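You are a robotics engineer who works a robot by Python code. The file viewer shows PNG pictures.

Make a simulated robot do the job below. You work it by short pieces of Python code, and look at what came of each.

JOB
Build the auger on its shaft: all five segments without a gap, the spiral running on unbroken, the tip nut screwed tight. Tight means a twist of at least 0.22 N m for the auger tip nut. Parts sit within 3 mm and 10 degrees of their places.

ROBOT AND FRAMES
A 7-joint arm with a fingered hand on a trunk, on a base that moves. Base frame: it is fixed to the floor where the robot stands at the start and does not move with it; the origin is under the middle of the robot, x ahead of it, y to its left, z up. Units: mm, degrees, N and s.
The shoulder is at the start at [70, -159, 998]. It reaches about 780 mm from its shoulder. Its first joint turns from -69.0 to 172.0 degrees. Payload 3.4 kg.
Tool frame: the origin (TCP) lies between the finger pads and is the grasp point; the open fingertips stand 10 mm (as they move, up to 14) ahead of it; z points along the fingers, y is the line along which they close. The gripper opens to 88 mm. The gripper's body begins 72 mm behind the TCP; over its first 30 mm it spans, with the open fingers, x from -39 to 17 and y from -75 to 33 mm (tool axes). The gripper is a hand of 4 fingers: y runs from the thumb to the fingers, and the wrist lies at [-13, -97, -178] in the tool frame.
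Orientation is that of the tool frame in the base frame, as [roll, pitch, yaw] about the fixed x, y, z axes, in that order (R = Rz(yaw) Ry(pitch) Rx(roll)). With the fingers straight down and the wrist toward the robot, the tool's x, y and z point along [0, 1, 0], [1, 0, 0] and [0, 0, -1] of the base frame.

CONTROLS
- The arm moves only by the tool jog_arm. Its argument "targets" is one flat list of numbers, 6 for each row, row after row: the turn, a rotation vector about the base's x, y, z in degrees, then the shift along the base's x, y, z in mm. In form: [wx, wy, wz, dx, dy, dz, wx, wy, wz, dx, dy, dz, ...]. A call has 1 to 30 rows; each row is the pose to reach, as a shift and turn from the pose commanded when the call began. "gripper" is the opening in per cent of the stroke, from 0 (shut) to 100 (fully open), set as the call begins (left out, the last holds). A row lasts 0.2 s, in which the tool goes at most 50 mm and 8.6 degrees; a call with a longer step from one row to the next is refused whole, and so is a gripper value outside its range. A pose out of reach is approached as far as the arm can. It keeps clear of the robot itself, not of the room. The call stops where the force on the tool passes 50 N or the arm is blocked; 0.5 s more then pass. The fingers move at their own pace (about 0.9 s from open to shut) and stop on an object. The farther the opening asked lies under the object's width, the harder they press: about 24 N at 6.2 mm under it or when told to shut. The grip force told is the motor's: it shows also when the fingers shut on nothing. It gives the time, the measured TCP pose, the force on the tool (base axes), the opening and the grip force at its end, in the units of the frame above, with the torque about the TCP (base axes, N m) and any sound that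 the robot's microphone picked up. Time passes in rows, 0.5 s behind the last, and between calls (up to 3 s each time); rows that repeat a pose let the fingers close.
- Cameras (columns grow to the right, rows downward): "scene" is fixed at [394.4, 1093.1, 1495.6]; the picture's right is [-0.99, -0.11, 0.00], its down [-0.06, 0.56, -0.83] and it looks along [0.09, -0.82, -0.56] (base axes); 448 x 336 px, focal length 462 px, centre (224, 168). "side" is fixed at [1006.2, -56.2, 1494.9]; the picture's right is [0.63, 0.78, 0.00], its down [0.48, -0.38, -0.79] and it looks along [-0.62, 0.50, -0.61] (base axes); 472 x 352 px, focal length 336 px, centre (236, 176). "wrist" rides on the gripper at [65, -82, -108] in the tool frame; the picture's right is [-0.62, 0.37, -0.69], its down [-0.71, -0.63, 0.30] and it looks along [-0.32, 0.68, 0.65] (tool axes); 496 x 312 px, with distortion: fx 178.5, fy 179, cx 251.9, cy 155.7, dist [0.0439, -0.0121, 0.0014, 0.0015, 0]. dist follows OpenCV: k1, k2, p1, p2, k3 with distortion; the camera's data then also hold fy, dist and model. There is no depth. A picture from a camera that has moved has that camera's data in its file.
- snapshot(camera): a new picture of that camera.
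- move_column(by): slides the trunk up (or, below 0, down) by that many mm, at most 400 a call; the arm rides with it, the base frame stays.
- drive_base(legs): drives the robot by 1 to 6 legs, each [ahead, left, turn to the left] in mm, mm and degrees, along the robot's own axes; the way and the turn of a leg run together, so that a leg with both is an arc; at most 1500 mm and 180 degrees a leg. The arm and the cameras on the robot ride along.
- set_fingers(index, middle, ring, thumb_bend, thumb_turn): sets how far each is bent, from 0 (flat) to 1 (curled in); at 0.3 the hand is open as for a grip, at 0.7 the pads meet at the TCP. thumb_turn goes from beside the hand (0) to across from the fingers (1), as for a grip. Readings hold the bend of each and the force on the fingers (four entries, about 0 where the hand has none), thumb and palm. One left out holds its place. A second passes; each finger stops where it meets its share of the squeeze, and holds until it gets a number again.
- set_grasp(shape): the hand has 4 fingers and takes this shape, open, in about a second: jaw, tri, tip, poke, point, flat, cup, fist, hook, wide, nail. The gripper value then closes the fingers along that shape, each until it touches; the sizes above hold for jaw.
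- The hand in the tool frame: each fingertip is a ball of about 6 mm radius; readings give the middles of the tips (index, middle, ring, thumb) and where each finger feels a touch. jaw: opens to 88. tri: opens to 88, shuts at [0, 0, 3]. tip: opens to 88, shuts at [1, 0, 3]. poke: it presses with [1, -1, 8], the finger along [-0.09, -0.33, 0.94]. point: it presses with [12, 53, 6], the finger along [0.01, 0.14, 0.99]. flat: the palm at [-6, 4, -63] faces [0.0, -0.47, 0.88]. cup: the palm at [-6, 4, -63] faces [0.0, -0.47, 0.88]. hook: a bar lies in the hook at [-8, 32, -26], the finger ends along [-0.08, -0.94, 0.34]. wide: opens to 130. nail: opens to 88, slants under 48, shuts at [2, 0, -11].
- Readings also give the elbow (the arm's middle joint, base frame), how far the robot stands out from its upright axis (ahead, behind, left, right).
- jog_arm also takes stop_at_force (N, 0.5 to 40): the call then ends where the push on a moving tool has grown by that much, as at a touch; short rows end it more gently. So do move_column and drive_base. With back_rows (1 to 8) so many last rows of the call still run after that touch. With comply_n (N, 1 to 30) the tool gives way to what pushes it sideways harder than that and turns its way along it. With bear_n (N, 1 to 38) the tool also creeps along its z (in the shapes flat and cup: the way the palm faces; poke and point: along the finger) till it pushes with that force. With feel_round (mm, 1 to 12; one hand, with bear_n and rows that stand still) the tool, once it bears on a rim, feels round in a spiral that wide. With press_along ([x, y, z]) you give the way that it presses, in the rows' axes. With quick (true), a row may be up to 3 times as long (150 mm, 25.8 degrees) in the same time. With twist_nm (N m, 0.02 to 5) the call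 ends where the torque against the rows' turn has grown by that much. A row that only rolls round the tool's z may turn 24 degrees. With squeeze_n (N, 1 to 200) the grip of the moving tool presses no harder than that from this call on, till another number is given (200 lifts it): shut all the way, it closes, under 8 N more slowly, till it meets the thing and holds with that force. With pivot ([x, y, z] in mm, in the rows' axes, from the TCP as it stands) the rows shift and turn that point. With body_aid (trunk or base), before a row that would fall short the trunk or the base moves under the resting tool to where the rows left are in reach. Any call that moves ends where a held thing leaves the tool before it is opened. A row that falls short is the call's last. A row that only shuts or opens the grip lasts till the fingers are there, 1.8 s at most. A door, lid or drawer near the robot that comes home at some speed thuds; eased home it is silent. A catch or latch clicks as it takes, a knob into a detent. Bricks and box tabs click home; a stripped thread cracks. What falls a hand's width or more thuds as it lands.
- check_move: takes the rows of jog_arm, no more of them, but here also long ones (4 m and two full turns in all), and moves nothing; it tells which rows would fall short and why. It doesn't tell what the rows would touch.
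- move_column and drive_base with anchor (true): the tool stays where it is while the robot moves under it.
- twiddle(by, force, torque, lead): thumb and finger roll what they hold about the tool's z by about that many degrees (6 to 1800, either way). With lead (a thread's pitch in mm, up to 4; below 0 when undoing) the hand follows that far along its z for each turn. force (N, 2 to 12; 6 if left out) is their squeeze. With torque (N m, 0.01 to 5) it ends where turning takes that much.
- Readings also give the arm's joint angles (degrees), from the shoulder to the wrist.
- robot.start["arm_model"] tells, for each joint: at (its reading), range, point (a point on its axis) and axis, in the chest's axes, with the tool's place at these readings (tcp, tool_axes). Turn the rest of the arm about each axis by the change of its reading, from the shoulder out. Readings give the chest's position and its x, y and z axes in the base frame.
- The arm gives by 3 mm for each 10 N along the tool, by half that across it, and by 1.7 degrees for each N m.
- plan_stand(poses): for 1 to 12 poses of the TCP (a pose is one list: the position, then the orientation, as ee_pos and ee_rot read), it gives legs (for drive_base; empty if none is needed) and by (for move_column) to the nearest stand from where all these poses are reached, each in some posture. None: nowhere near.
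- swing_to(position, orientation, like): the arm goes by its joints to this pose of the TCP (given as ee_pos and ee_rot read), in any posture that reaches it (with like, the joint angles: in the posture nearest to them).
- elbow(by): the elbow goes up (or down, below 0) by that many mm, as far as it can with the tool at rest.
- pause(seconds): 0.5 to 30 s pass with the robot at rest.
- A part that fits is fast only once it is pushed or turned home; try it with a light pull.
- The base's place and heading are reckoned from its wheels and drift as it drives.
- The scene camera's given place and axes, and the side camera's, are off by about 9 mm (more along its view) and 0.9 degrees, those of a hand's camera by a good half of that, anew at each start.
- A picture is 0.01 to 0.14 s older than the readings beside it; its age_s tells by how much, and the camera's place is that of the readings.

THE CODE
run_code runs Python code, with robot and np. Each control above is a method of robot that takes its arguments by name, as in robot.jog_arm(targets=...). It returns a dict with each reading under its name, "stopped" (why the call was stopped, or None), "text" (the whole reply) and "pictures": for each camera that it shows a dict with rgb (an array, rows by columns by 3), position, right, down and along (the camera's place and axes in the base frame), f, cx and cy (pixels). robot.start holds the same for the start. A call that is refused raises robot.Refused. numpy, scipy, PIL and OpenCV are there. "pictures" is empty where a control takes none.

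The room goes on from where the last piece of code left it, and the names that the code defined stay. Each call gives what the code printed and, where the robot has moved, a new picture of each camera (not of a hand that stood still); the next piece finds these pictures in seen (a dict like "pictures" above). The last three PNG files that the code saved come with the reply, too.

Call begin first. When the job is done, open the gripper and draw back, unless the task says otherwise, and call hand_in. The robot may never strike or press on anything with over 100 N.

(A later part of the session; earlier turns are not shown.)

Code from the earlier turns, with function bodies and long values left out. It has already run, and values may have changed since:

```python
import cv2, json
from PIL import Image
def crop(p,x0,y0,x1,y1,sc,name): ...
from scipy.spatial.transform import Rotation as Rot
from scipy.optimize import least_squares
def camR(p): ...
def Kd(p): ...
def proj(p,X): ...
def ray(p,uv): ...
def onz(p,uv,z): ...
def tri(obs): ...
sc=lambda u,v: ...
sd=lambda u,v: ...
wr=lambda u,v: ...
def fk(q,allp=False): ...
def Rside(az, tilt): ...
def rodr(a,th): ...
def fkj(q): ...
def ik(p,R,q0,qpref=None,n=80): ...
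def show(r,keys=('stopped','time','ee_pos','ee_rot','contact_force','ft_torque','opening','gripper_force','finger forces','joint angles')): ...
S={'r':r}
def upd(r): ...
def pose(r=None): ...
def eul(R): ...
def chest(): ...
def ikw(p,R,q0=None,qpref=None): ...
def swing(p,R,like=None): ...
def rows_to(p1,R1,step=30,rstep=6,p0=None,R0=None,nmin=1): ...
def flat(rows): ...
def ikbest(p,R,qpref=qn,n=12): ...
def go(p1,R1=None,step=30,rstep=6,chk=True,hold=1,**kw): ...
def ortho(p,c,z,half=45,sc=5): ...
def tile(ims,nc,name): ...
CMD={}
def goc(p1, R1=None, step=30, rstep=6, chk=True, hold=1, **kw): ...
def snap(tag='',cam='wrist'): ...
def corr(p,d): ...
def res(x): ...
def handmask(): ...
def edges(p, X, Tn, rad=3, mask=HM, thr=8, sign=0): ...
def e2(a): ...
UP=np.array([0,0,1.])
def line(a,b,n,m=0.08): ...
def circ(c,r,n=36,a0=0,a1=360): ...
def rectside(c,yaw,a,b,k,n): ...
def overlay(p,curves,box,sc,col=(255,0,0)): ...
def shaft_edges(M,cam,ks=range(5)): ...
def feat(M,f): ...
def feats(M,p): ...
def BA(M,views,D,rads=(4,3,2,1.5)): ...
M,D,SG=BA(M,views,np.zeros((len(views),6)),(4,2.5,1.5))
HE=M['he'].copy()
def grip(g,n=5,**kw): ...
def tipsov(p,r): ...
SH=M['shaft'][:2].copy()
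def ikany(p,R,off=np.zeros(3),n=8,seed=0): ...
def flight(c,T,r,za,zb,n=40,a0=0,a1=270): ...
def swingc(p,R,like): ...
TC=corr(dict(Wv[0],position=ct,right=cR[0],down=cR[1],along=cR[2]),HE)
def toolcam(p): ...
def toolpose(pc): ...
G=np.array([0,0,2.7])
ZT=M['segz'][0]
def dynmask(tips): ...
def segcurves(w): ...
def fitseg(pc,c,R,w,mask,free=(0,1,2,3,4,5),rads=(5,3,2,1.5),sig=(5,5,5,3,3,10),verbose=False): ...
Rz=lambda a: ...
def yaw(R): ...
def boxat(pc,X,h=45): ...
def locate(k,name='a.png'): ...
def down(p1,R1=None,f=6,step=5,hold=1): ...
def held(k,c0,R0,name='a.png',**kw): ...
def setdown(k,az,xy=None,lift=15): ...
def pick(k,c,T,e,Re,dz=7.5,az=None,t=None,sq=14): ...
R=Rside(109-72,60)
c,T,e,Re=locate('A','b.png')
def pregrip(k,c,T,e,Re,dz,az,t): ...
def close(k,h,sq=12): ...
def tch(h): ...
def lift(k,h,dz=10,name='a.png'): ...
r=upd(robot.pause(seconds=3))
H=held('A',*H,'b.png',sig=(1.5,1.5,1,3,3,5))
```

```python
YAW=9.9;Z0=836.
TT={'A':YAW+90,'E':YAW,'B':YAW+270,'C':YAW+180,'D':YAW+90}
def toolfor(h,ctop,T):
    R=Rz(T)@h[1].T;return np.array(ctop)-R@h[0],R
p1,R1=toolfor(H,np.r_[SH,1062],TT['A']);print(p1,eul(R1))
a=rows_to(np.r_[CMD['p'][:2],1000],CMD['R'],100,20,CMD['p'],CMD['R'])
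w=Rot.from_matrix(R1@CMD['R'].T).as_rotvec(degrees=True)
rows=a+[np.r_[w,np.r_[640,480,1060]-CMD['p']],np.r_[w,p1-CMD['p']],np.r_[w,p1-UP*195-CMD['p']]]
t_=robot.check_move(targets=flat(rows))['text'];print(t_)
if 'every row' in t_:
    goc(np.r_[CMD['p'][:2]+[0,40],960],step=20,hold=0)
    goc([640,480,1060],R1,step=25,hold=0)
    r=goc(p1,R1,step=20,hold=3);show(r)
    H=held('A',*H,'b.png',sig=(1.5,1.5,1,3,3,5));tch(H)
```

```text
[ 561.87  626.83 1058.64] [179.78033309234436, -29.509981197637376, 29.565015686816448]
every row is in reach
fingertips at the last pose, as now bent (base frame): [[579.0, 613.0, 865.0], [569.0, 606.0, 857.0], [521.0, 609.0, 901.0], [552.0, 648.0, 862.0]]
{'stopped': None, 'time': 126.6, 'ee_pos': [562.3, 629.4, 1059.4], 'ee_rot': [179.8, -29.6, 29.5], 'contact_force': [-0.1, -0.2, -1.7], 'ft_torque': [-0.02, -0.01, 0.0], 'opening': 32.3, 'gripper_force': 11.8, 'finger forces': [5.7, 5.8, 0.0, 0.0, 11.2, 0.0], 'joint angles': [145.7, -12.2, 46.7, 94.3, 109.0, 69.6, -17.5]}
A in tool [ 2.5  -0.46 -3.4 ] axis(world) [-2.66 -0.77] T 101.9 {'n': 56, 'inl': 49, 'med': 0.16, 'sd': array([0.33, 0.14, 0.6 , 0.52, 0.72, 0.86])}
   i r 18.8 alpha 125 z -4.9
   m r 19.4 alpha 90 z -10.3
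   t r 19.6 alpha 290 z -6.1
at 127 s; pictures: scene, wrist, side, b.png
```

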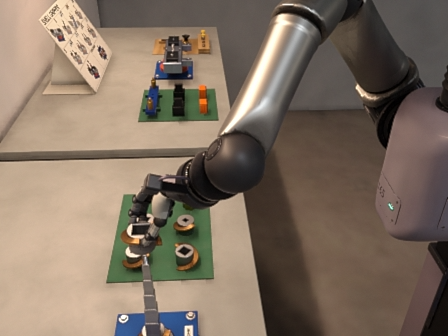

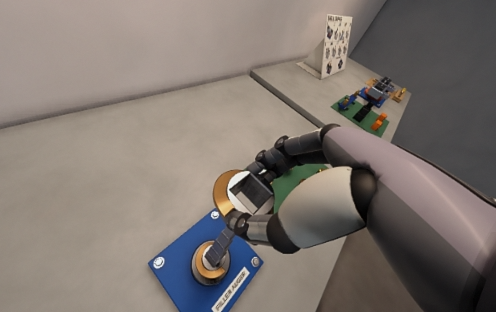

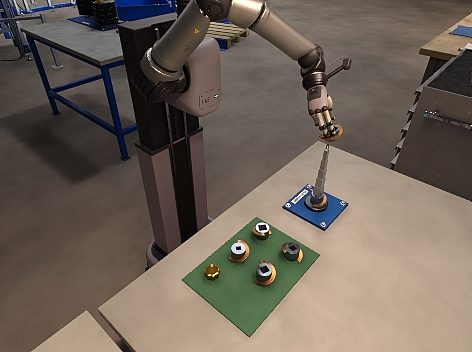

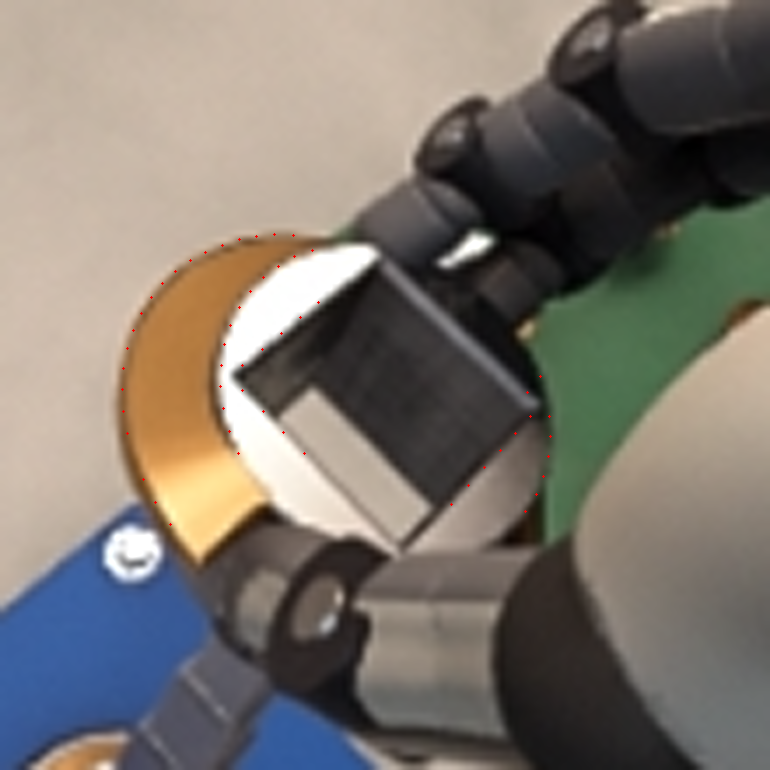

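```python
def segmask(h,m):
    m=m.copy();c,R=h
    X=np.vstack([circ(UP*z,30.5,24)[0] for z in (2,-33)])
    cv2.fillConvexPoly(m,cv2.convexHull(proj(TC,c+X@R.T).astype(np.int32)),1);return m
def shaftmask(pc,m,zlo,zhi=1014):
    m=m.copy()
    for k in range(6):
        za=max(zlo,Z0+32*k);zb=min(Z0+32*(k+1),zhi)
        if zb<=za:continue
        w=(list(M['w'])+[8])[k]+2
        X=np.vstack([np.r_[SH,z]+w/np.sqrt(2)*e2(YAW+45+90*np.arange(4.)) for z in (za,zb)])
        Y=(X-pc['position'])@camR(pc).T
        if (Y[:,2]<0.3*np.linalg.norm(Y,axis=1)).any():
            X=X[Y[:,2]>=0.3*np.linalg.norm(Y,axis=1)]
            if len(X)<3:continue
        cv2.fillConvexPoly(m,cv2.convexHull(proj(pc,X).astype(np.int32)),1)
    return m
M['shaft'][3]=Z0
def fitcam(p,mask,ztop=None,kmin=0,name=None):
    d=np.zeros(6)
    for rad in (3,2,1.5):
        pc=corr(p,HE+d);ob=[];ms=shaftmask(pc,mask,800)
        for f in feats(M,pc):
            if f[0] not in('pl','sh','mat'):continue
            X,Tn=feat(M,f);m=ms
            if f[0]=='sh':
                if f[1]<kmin:continue
                m=mask
                if ztop is not None:
                    up=X[:,2]>ztop+1
                    if up.any():
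                        i,uv,nn=edges(pc,X[up],Tn[up],rad,S['hm'])
                        if len(i):ob.append((X[up][i],uv,nn))
                    X,Tn=X[~up],Tn[~up]
                    if not len(X):continue
            i,uv,nn=edges(pc,X,Tn,rad,m)
            if len(i):ob.append((X[i],uv,nn))
        X,uv,nn=[np.vstack([o[j] for o in ob]) for j in range(3)]
        o=least_squares(lambda d:np.r_[((proj(corr(p,HE+d),X)-uv)*nn).sum(1),0.3*d/[.8,.8,.8,.1,.1,.1]],d,loss='cauchy',f_scale=.15*rad);d=o.x
    return corr(p,HE+d),d,X,round(float(np.median(abs(o.fun))),2)
def state(k,h,kmin=0,name='a.png',refit=True):
    p=snap('st'+k);hm=dynmask(S['r']['fingertips']);S['hm']=hm
    e,Re=toolpose(corr(p,HE));ztop=(e+Re@h[0])[2]
    pc,d,X,med=fitcam(p,segmask(h,hm),ztop,kmin)
    e,Re=toolpose(pc)
    m=shaftmask(pc,hm,ztop-10)
    c,R,info,cv=fitseg(toolcam(p),h[0],h[1],M[k][3],m,sig=(.7,.7,.5,1,1,2),rads=(2.5,2,1.5))
    h2=(c,R) if refit else h
    cw=e+Re@h2[0];Rw=Re@h2[1];cb=cw-32*Rw[:,2]
    print('cam d',d,len(X),med,'| seg in tool',c,'dR',Rot.from_matrix(h[1].T@R).as_rotvec(degrees=True),info['inl'],info['n'],info['med'])
    print('  top-SH',cw[:2]-SH,'z',round(cw[2],1),'bottom-SH',cb[:2]-SH,'lean',np.degrees(Rw[:2,2]),'dT',round((yaw(Rw)-TT[k]+180)%360-180,1),'tool-cmd',e-CMD['p'])
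    if name:Image.fromarray(overlay(pc,[X,e+cv[0]@Re.T],(110,50,380,312),4)).save(name)
    return h2,cw,Rw,e,Re
H0=(np.array([2.35,.15,-2.6]),CMD['R'].T@Rz(TT['A']))
_,cw,Rw,e,Re=state('A',H0,refit=False)
r=goc(CMD['p']-np.r_[cw[:2]-SH,12],step=5,hold=1)
r=down(CMD['p']-UP*60,f=4,step=5,hold=2);show(r)
_,cw,Rw,e,Re=state('A',H0,name='b.png',refit=False)
```

```text
cam d [ 0.11 -0.72 -0.22  0.03  0.01  0.03] 64 0.06 | seg in tool [ 2.32 -0.28 -3.1 ] dR [-2.85 -0.09  1.65] 48 56 0.18
  top-SH [0.93 3.06] z 1061.9 bottom-SH [0.96 3.04] lean [-0.06  0.04] dT -0.1 tool-cmd [ 0.88  3.03 -0.14]
{'stopped': None, 'time': 130.9, 'ee_pos': [562.1, 624.8, 988.0], 'ee_rot': [179.8, -29.6, 29.4], 'contact_force': [-0.4, -0.5, -1.6], 'ft_torque': [0.0, 0.01, 0.0], 'opening': 31.5, 'gripper_force': 11.7, 'finger forces': [6.0, 5.6, 0.0, 0.0, 10.8, 0.0], 'joint angles': [135.2, -12.1, 46.1, 97.4, 97.9, 69.6, -6.4]}
cam d [-0.47  0.15 -0.4  -0.07 -0.08 -0.03] 76 0.04 | seg in tool [ 1.86 -0.94 -2.92] dR [-2.89  0.78  1.39] 51 58 0.2
  top-SH [-0.02 -2.47] z 992.0 bottom-SH [-0.02 -2.44] lean [-0.01 -0.06] dT 0.0 tool-cmd [0.85 0.56 1.97]
at 131 s; pictures: scene, wrist, side, a.png, b.png
```

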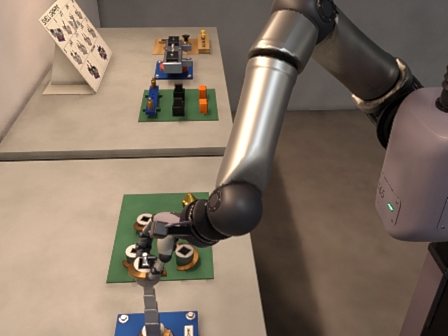

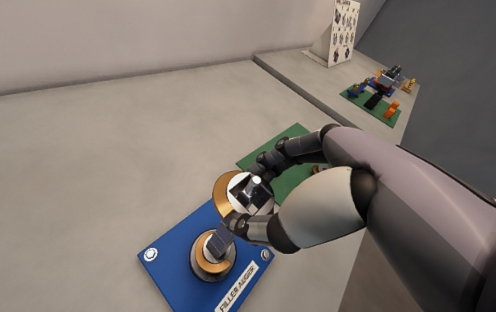

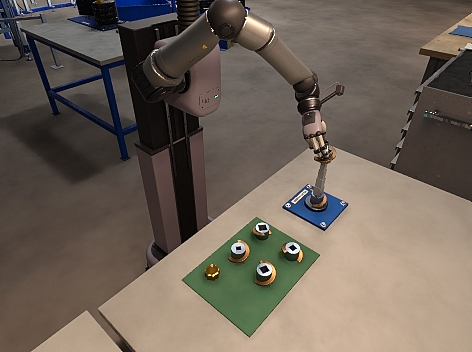

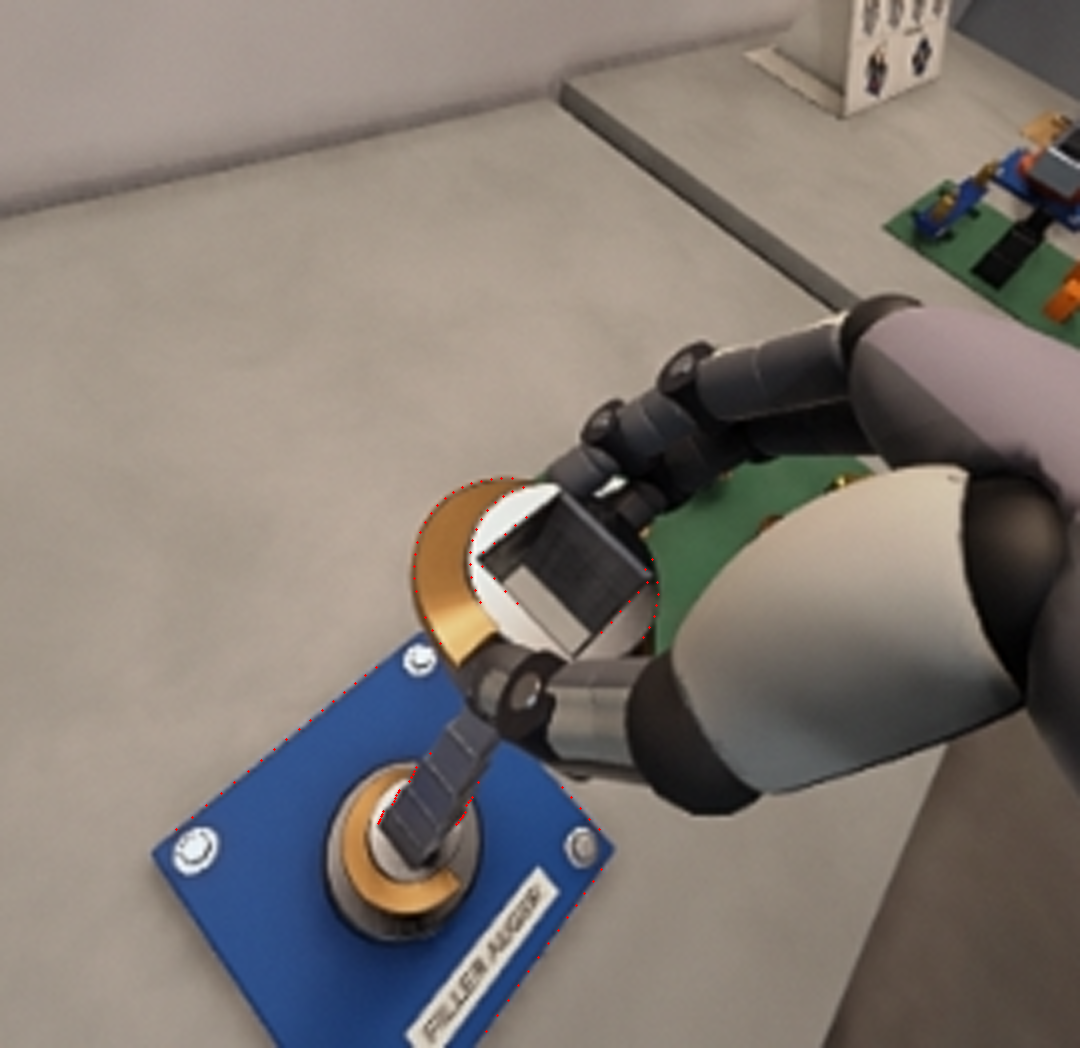

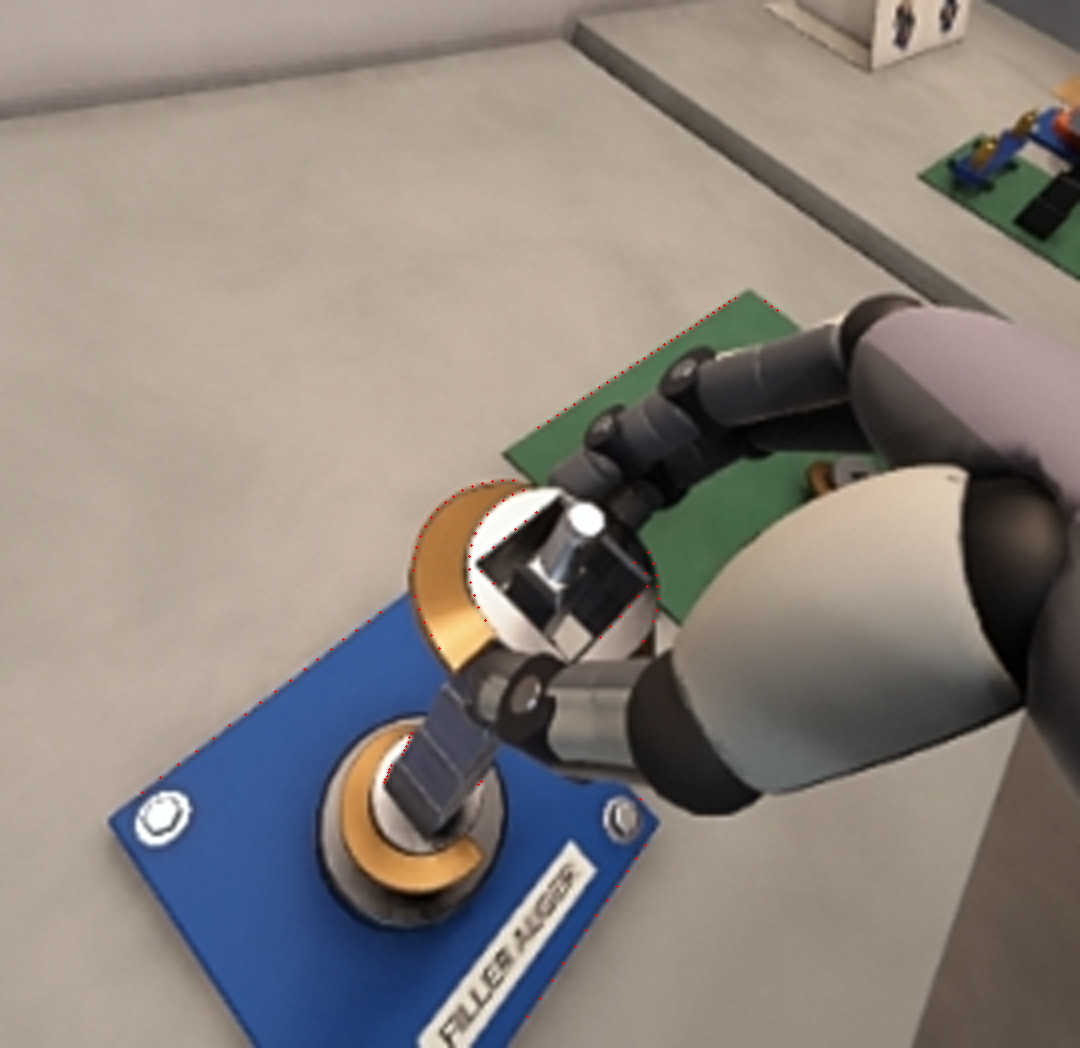

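```python
H=(np.array([2.0,-.6,-2.7]),H0[1])
r=down(CMD['p']+[0,2.2,-45],f=4,step=5,hold=2);show(r)
H1,cw,Rw,e,Re=state('A',H,name='a.png')
if not r['stopped']:
    r=goc(CMD['p']-np.r_[(cw[:2]-SH)*0.8,2],hold=1)
    r=down(CMD['p']-UP*(cw[2]-2-905),f=4,step=4,hold=2);show(r)
    H1,cw,Rw,e,Re=state('A',H1,name='b.png')
```

```text
{'stopped': None, 'time': 133.7, 'ee_pos': [562.2, 626.6, 942.0], 'ee_rot': [179.8, -29.6, 29.5], 'contact_force': [0.0, -1.0, -1.9], 'ft_torque': [0.02, 0.0, -0.01], 'opening': 31.5, 'gripper_force': 12.5, 'finger forces': [6.1, 5.8, 0.0, 0.0, 11.2, 0.0], 'joint angles': [125.9, -12.1, 46.1, 95.9, 89.8, 71.9, -1.1]}
cam d [ 0.03 -0.18  0.22 -0.02 -0.08  0.02] 66 0.03 | seg in tool [ 1.83 -0.85 -2.84] dR [-2.92  0.62  1.63] 53 56 0.18
  top-SH [-0.26 -0.07] z 946.3 bottom-SH [ 1.42 -0.04] lean [-3.01 -0.06] dT 1.7 tool-cmd [1.6  0.18 1.29]
{'stopped': None, 'time': 137.0, 'ee_pos': [561.4, 627.8, 901.1], 'ee_rot': [179.7, -29.6, 29.6], 'contact_force': [-0.3, -0.7, -1.9], 'ft_torque': [-0.03, 0.0, 0.02], 'opening': 31.5, 'gripper_force': 12.2, 'finger forces': [5.8, 5.4, 0.1, 0.0, 11.3, 0.1], 'joint angles': [117.9, -12.7, 45.2, 93.5, 83.7, 73.4, 2.5]}
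cam d [ 0.58 -0.66  0.01 -0.09 -0.05 -0.05] 70 0.07 | seg in tool [ 2.14 -0.71 -2.63] dR [ 1.05  0.72 -1.68] 47 54 0.14
  top-SH [0.11 0.82] z 904.9 bottom-SH [1.26 0.36] lean [-2.05  0.81] dT -0.1 tool-cmd [1.37 0.95 1.2 ]
at 137 s; pictures: scene, wrist, side, a.png, b.png
```

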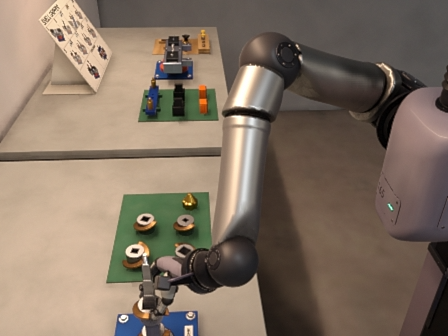

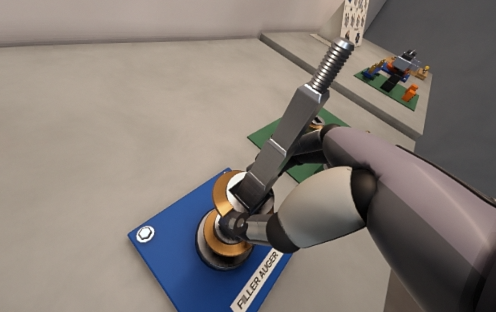

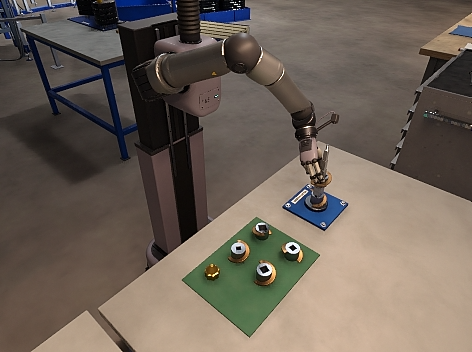

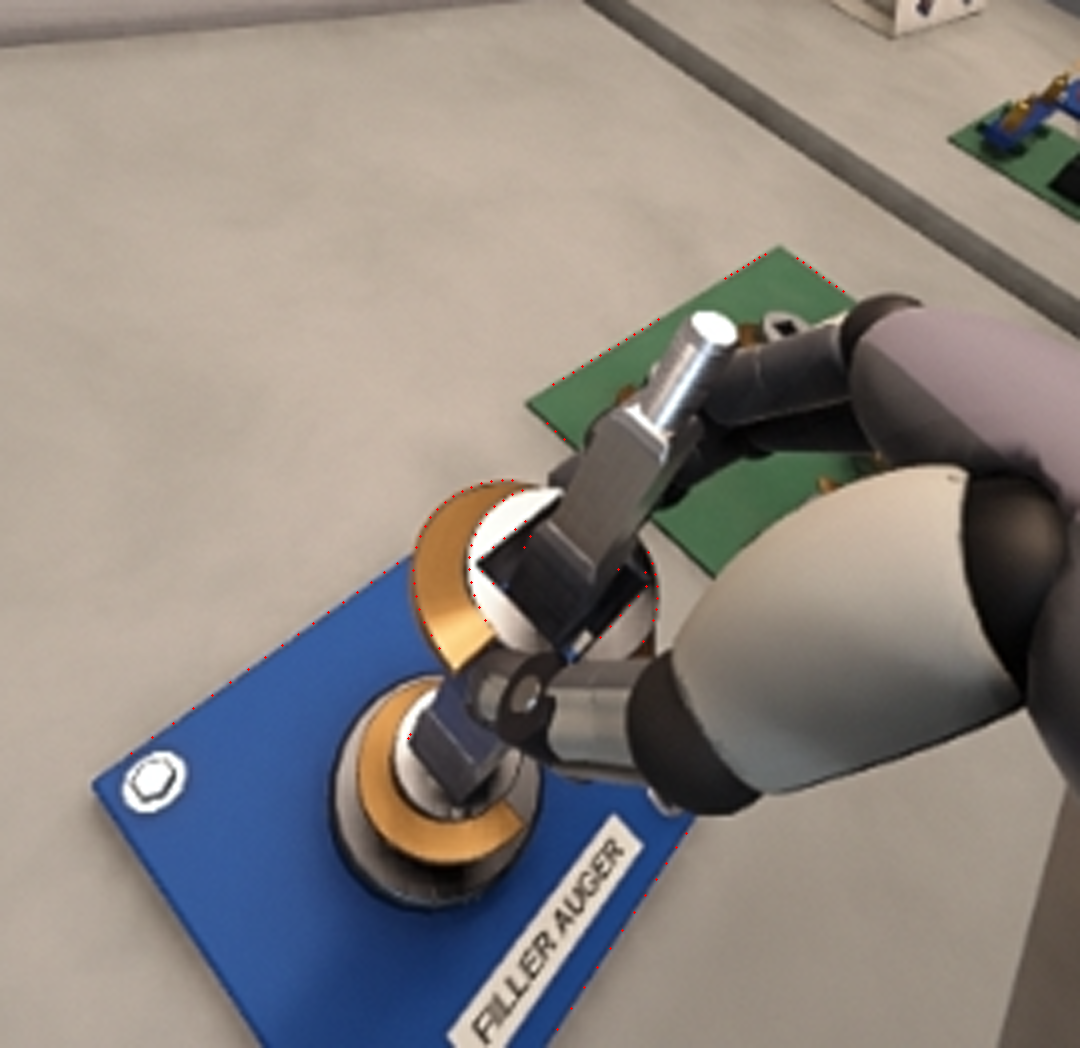

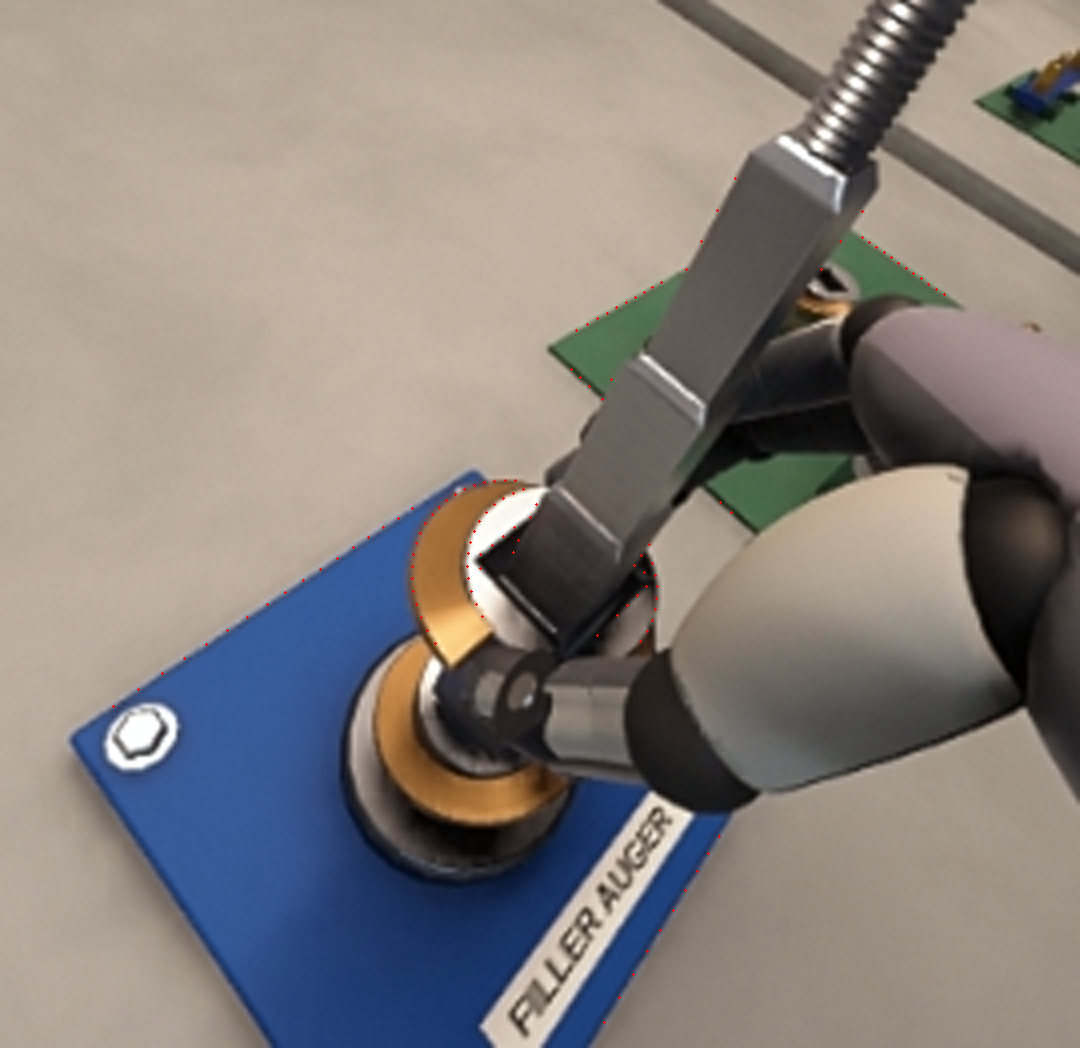

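```python
H=H1
r=goc(CMD['p']+[-0.6,-0.6,-2],hold=1)
r=down(CMD['p']-UP*14,f=5,step=1.5,hold=2);show(r)
H,cw,Rw,e,Re=state('A',H,name='a.png')
if not r['stopped']:
    r=down(CMD['p']-UP*(cw[2]-866),f=5,step=2,hold=2);show(r);print(r.get('mean force'))
    H,cw,Rw,e,Re=state('A',H,name='b.png')
```

```text
{'stopped': None, 'time': 141.0, 'ee_pos': [561.8, 626.9, 884.7], 'ee_rot': [179.8, -29.5, 29.5], 'contact_force': [0.1, 0.8, -2.2], 'ft_torque': [-0.04, -0.05, 0.0], 'opening': 31.7, 'gripper_force': 11.5, 'finger forces': [5.9, 5.3, 0.0, 0.0, 11.0, 0.1], 'joint angles': [113.9, -11.8, 45.8, 92.8, 80.0, 75.1, 3.6]}
cam d [ 0.05 -0.29 -0.66 -0.1  -0.16 -0.01] 75 0.04 | seg in tool [ 1.89 -0.58 -2.58] dR [0.01 0.06 0.54] 45 48 0.11
  top-SH [-0.37  0.05] z 887.4 bottom-SH [ 0.8  -0.45] lean [-2.1  0.9] dT 0.5 tool-cmd [ 1.6   0.99 -0.11]
{'stopped': None, 'time': 143.8, 'ee_pos': [560.7, 625.0, 863.1], 'ee_rot': [179.7, -29.5, 29.6], 'contact_force': [0.5, -0.1, 1.4], 'ft_torque': [0.0, -0.04, 0.0], 'opening': 31.1, 'gripper_force': 11.9, 'finger forces': [6.4, 4.9, 0.0, 0.0, 11.1, 0.1], 'joint angles': [111.1, -13.0, 44.0, 91.2, 78.4, 74.3, 5.2]}
[1.69, 0.41, 0.06]
cam d [ 0.74 -0.57 -1.76 -0.02 -0.15 -0.03] 87 0.05 | seg in tool [ 2.44 -0.48 -2.57] dR [ 1.24 -1.85 -0.45] 38 41 0.08
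  top-SH [-0.38 -0.22] z 867.5 bottom-SH [-0.06  0.16] lean [-0.58 -0.68] dT 0.1 tool-cmd [1.11 0.57 1.09]
at 144 s; pictures: scene, wrist, side, a.png, b.png
```

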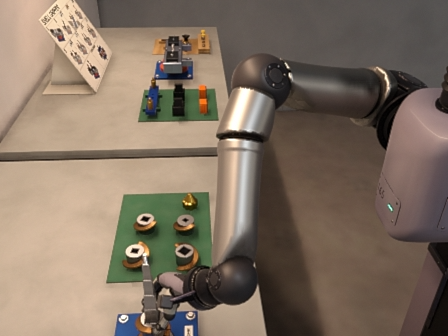

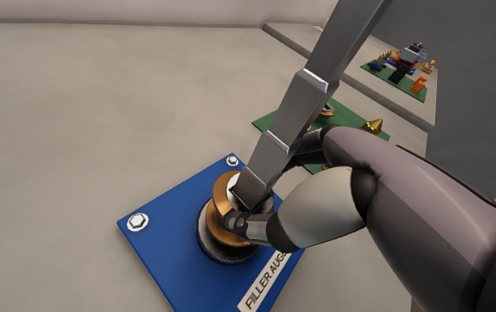

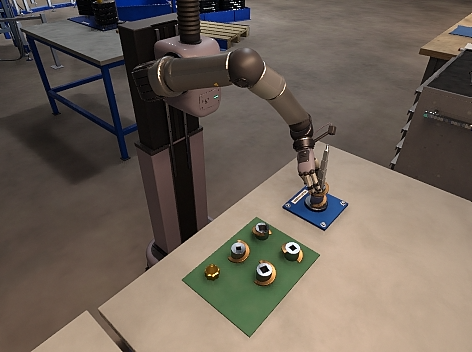

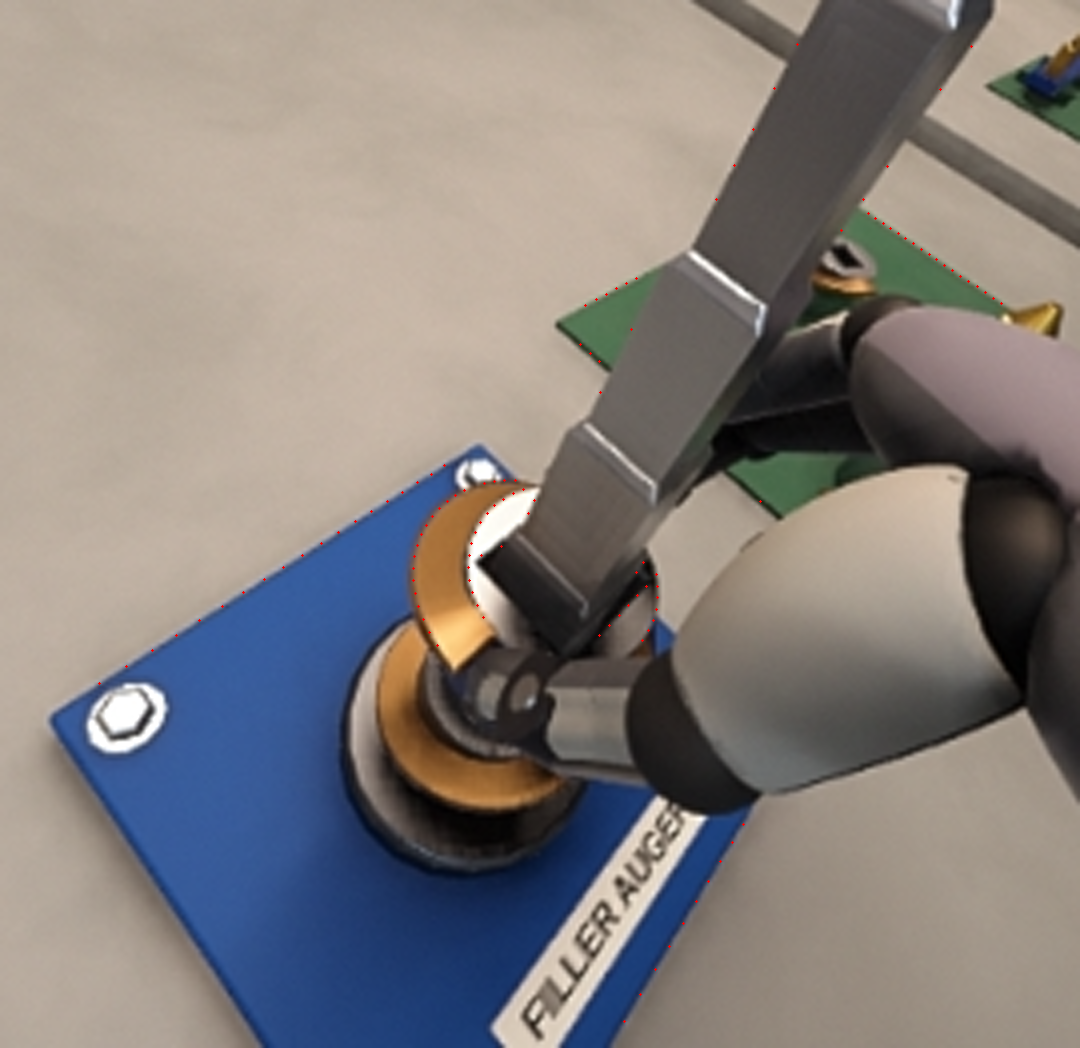

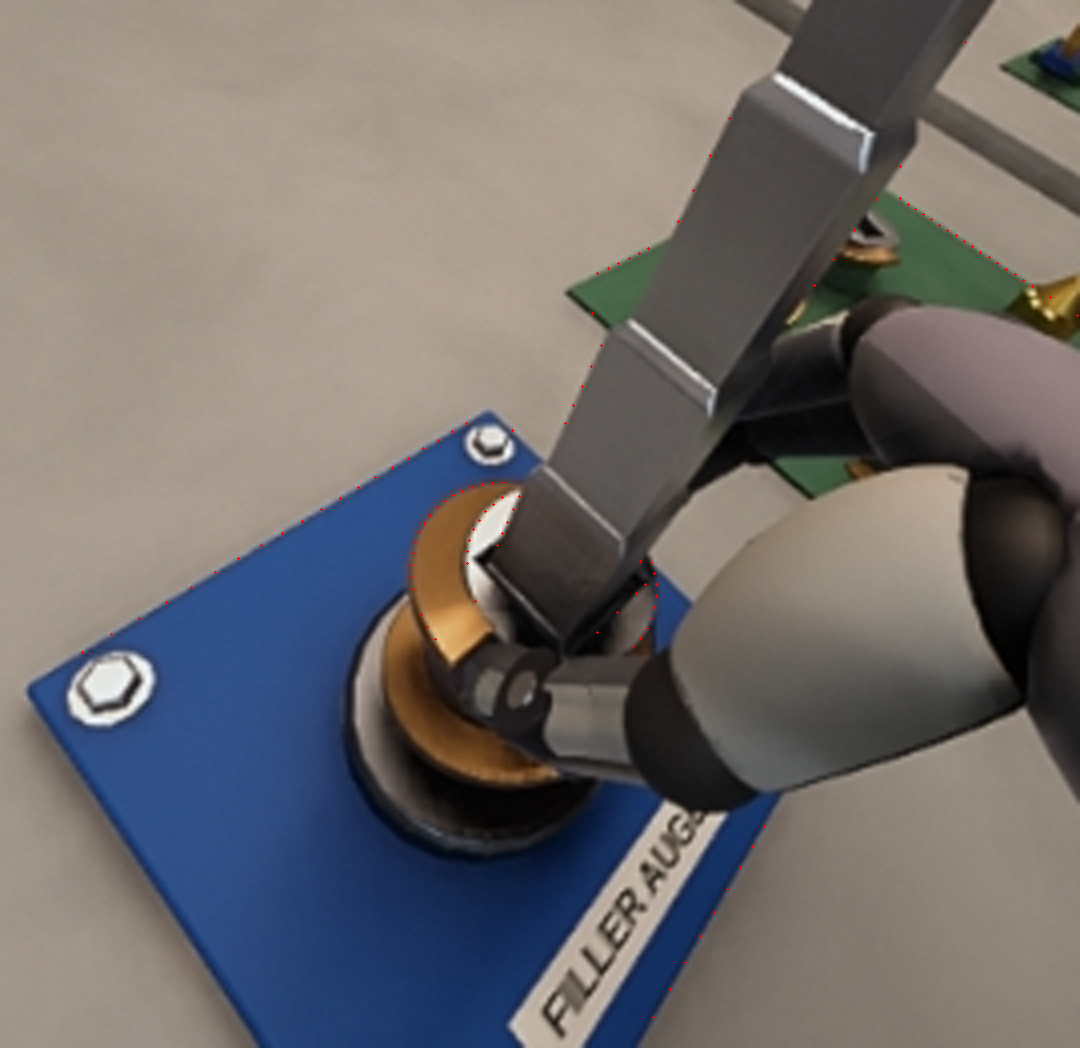

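```python
r=down(CMD['p']-UP*2,f=5,step=.7,hold=3);show(r);print(r.get('mean force'))
_=state('A',H,name=None)
def release(back=80):
    r=grip(72,n=6);print(r['opening'],r['finger forces'],r['contact_force'])
    R=CMD['R'];b=-R[:,2].copy();b[2]=0;b/=np.linalg.norm(b)
    r=goc(CMD['p']-R[:,2]*20,step=5,hold=0,stop_at_force=6)
    if not r['stopped']: r=goc(CMD['p']+b*back+UP*15,step=10,hold=2,stop_at_force=6)
    show(r)
release()
p=snap('after');crop(p,60,60,330,312,4,'a.png')
p=snap('after','side');crop(p,280,130,360,230,10,'b.png')
```

```text
{'stopped': None, 'time': 145.2, 'ee_pos': [559.8, 626.2, 863.2], 'ee_rot': [179.8, -29.7, 29.5], 'contact_force': [0.9, 1.0, 4.0], 'ft_torque': [-0.02, 0.02, -0.05], 'opening': 31.0, 'gripper_force': 11.9, 'finger forces': [6.4, 5.8, 0.0, 0.1, 11.8, 0.0], 'joint angles': [110.9, -13.1, 43.9, 91.1, 78.4, 74.3, 5.3]}
[0.86, 0.58, 3.66]
cam d [-0.01  0.49 -0.26 -0.08 -0.02  0.02] 90 0.04 | seg in tool [ 3.01 -0.62 -2.91] dR [ 0.16  0.56 -0.28] 37 40 0.11
  top-SH [-0.5   0.25] z 867.4 bottom-SH [-0.19  0.32] lean [-0.56 -0.14] dT -0.3 tool-cmd [0.78 0.75 2.42]
62.3 [0.0, 0.0, 0.0, 0.0, 0.1, 0.0] [-0.1, -0.2, 0.5]
{'stopped': None, 'time': 153.4, 'ee_pos': [481.9, 581.1, 893.1], 'ee_rot': [179.7, -29.8, 29.7], 'contact_force': [0.5, 0.9, -0.1], 'ft_torque': [0.03, 0.01, -0.01], 'opening': 62.3, 'gripper_force': 0.1, 'finger forces': [0.0, 0.1, 0.1, 0.1, 0.0, 0.1], 'joint angles': [120.7, -8.6, 48.9, 115.4, 79.6, 79.2, 19.3]}
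at 153 s; pictures: scene, wrist, side, a.png, b.png
```

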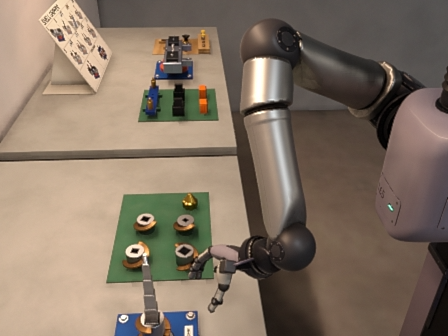

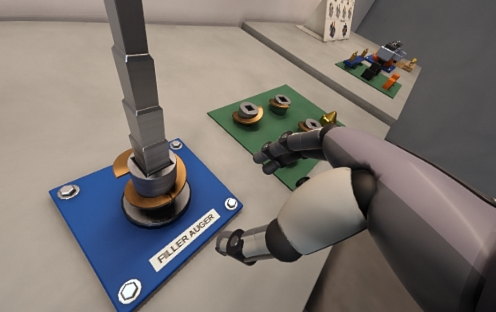

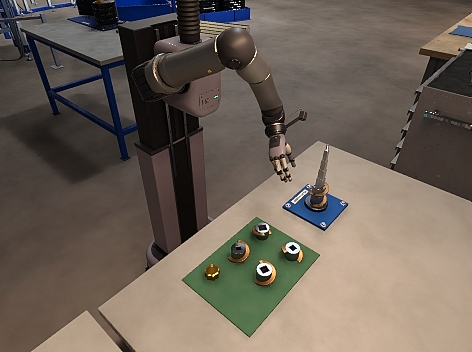

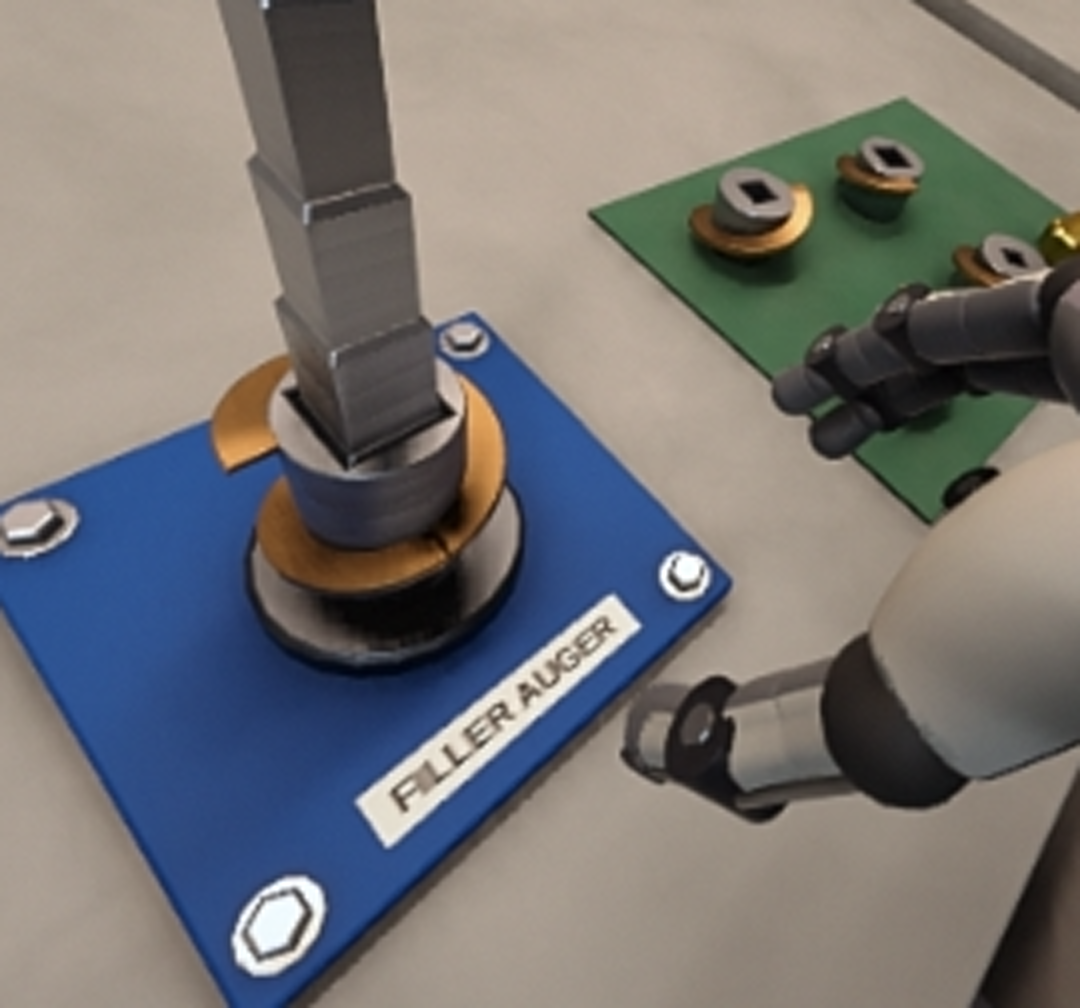

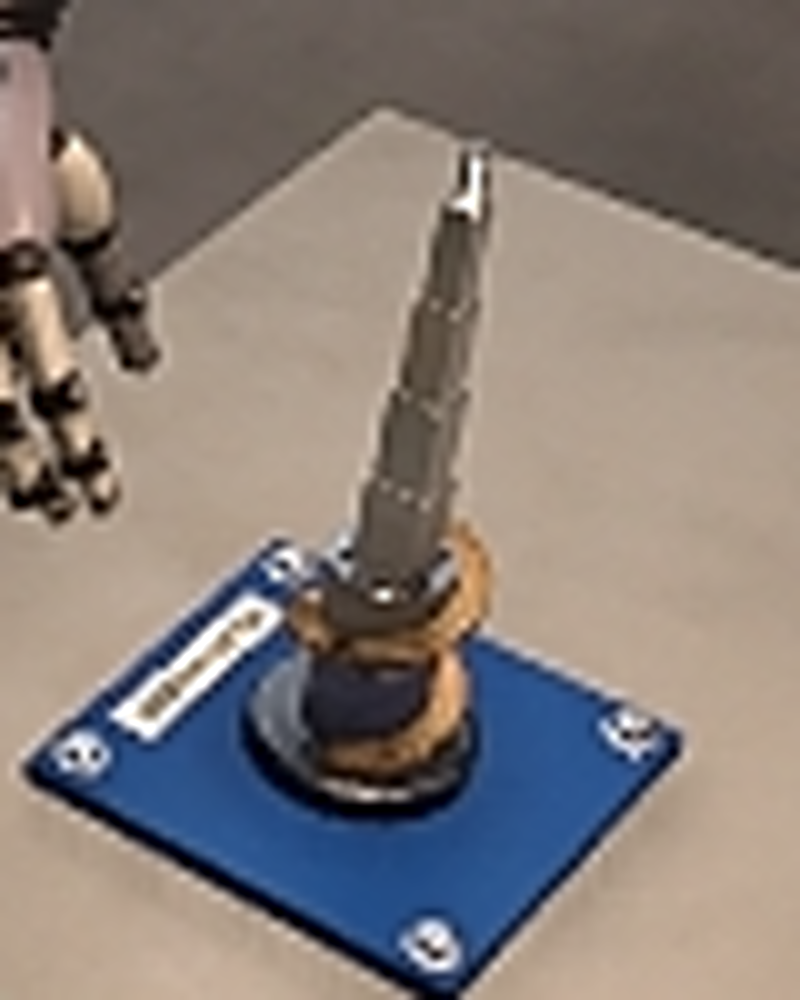

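```python
Z0=835.4;M['shaft'][3]=Z0
goc([520,470,930],step=20);r=grip(66,n=2)
goc([560,400,930],Rside(60,63),step=20);show(S['r'])
k='E';R=Rside(M[k][2]+136,63);p=np.r_[M[k][:2],930]
a=ikw(p,R,[110,55,30,115,-10,10,-33.],[105,55,40,115,-10,10,-33.]);print(a[:2])
if a[1]<1:
    r=swingc(p,R,a[0]);show(r)
    r=goc(np.r_[M[k][:2],ZT+25]-R@G,R,hold=2);show(r)
    c,T,e,Re=locate(k,'b.png')
```

```text
{'stopped': None, 'time': 158.1, 'ee_pos': [560.5, 400.9, 929.1], 'ee_rot': [179.8, -26.9, 60.1], 'contact_force': [0.9, 0.2, -0.4], 'ft_torque': [0.03, 0.04, -0.01], 'opening': 58.6, 'gripper_force': 0.0, 'finger forces': [0.1, 0.1, 0.1, 0.0, 0.0, 0.0], 'joint angles': [144.5, 31.6, 12.1, 134.7, 33.2, 43.9, -9.5]}
(array([146.49,  46.38,   5.81, 123.13,  -2.19,   2.56, -27.05]), np.float64(1.237985615638539e-13))
{'stopped': None, 'time': 160.5, 'ee_pos': [550.3, 412.4, 929.9], 'ee_rot': [-179.8, -27.2, 106.1], 'contact_force': [0.3, -0.3, 0.2], 'ft_torque': [-0.01, -0.05, 0.01], 'opening': 58.8, 'gripper_force': 0.0, 'finger forces': [0.0, 0.0, 0.0, 0.0, 0.1, 0.1], 'joint angles': [146.5, 46.4, 6.1, 123.1, 1.1, 2.3, -30.1]}
{'stopped': None, 'time': 161.7, 'ee_pos': [547.8, 409.7, 844.8], 'ee_rot': [-179.8, -27.2, 106.1], 'contact_force': [0.2, 0.5, 0.1], 'ft_torque': [0.01, -0.02, 0.01], 'opening': 58.8, 'gripper_force': 0.1, 'finger forces': [0.1, 0.0, 0.1, 0.1, 0.0, 0.0], 'joint angles': [123.7, 54.2, 17.6, 117.2, -6.9, 9.0, -34.2]}
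E world [549.92 412.51 817.05] T 327.4 {'n': 87, 'inl': 73, 'med': 0.1, 'sd': array([0.15, 0.18, 0.38, 0.52])} tool [549.09 410.45 844.54] cmd [549.72 410.99 844.13]
at 162 s; pictures: scene, wrist, side, b.png
```

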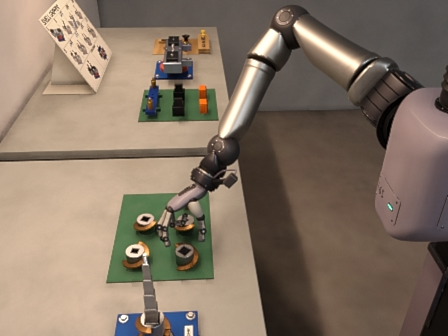

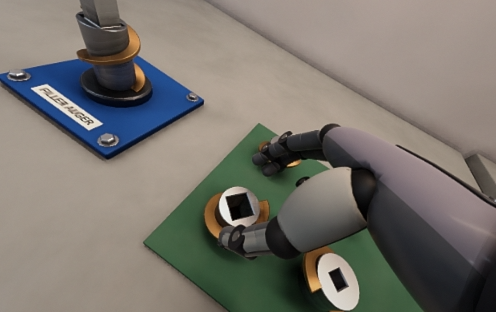

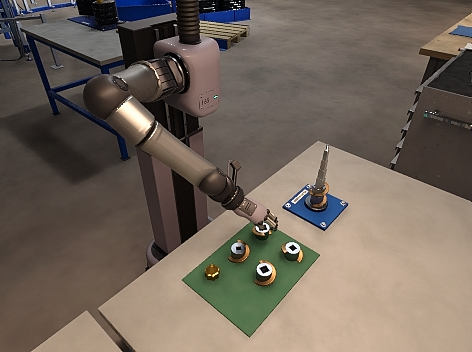

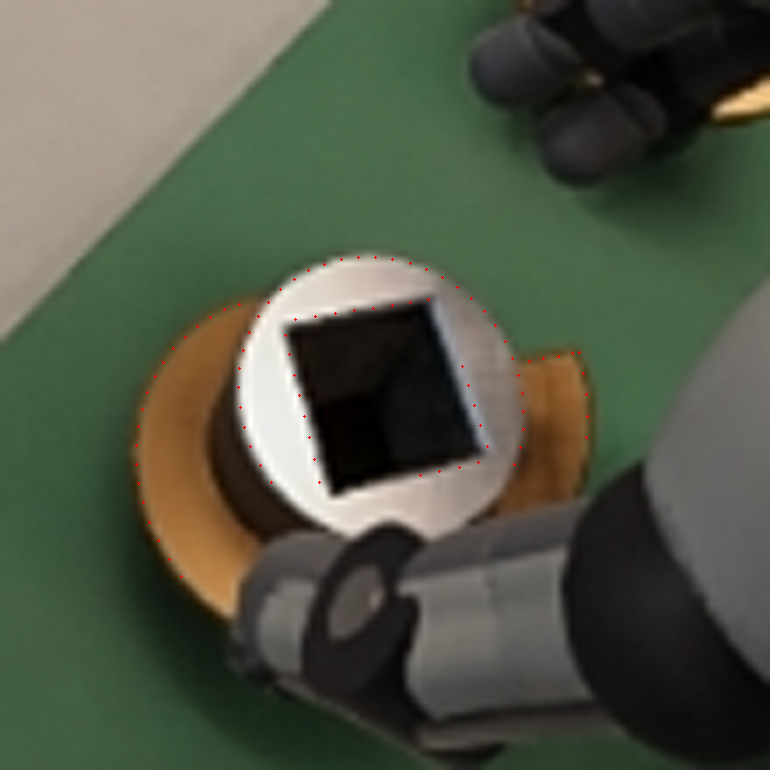

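```python
T=329.5
H=pregrip('E',c,T,e,Re,5.6,T+136,63)
if H: H=close('E',H)
```

```text
{'stopped': None, 'ee_pos': [549.9, 412.6, 815.0], 'contact_force': [0.1, -0.7, 0.0], 'finger forces': [0.0, 0.1, 0.1, 0.0, 0.1, 0.0]}
pre: off (world) [-1.02 -1.68 -0.87] T 329.5 {'n': 86, 'inl': 80, 'med': 0.14, 'sd': array([0.15, 0.16, 0.32, 0.52])}
pre: off (world) [ 0.66 -0.59 -0.5 ] T 329.6 {'n': 94, 'inl': 89, 'med': 0.12, 'sd': array([0.13, 0.13, 0.3 , 0.43])}
pre: off (world) [-0.92 -0.    0.11] T 329.6 {'n': 93, 'inl': 85, 'med': 0.14, 'sd': array([0.12, 0.12, 0.28, 0.6 ])}
[5.9, 6.4, 0.1, 0.0, 11.8, 0.0] [[8.2, 20.2, 4.0], [-6.4, 20.8, 3.7], [-21.5, -5.3, -52.4], [0.3, -24.1, 3.0]] [[7.0, 17.8, 2.8], [-5.6, 16.5, 3.9], None, [0.3, -21.8, 2.4]] 29.7 [0.38, 0.25, -0.02]
E in tool [ 3.26 -1.07 -1.88] axis(world) [0.48 0.12] T 329.3 {'n': 65, 'inl': 61, 'med': 0.11, 'sd': array([0.15, 0.14, 0.33, 0.49, 0.5 , 0.45])}
   i r 19.7 alpha 332 z -2.3
   m r 18.4 alpha 300 z -9.0
   t r 20.7 alpha 138 z -5.3
at 167 s; pictures: scene, wrist, side, a.png, b.png
```

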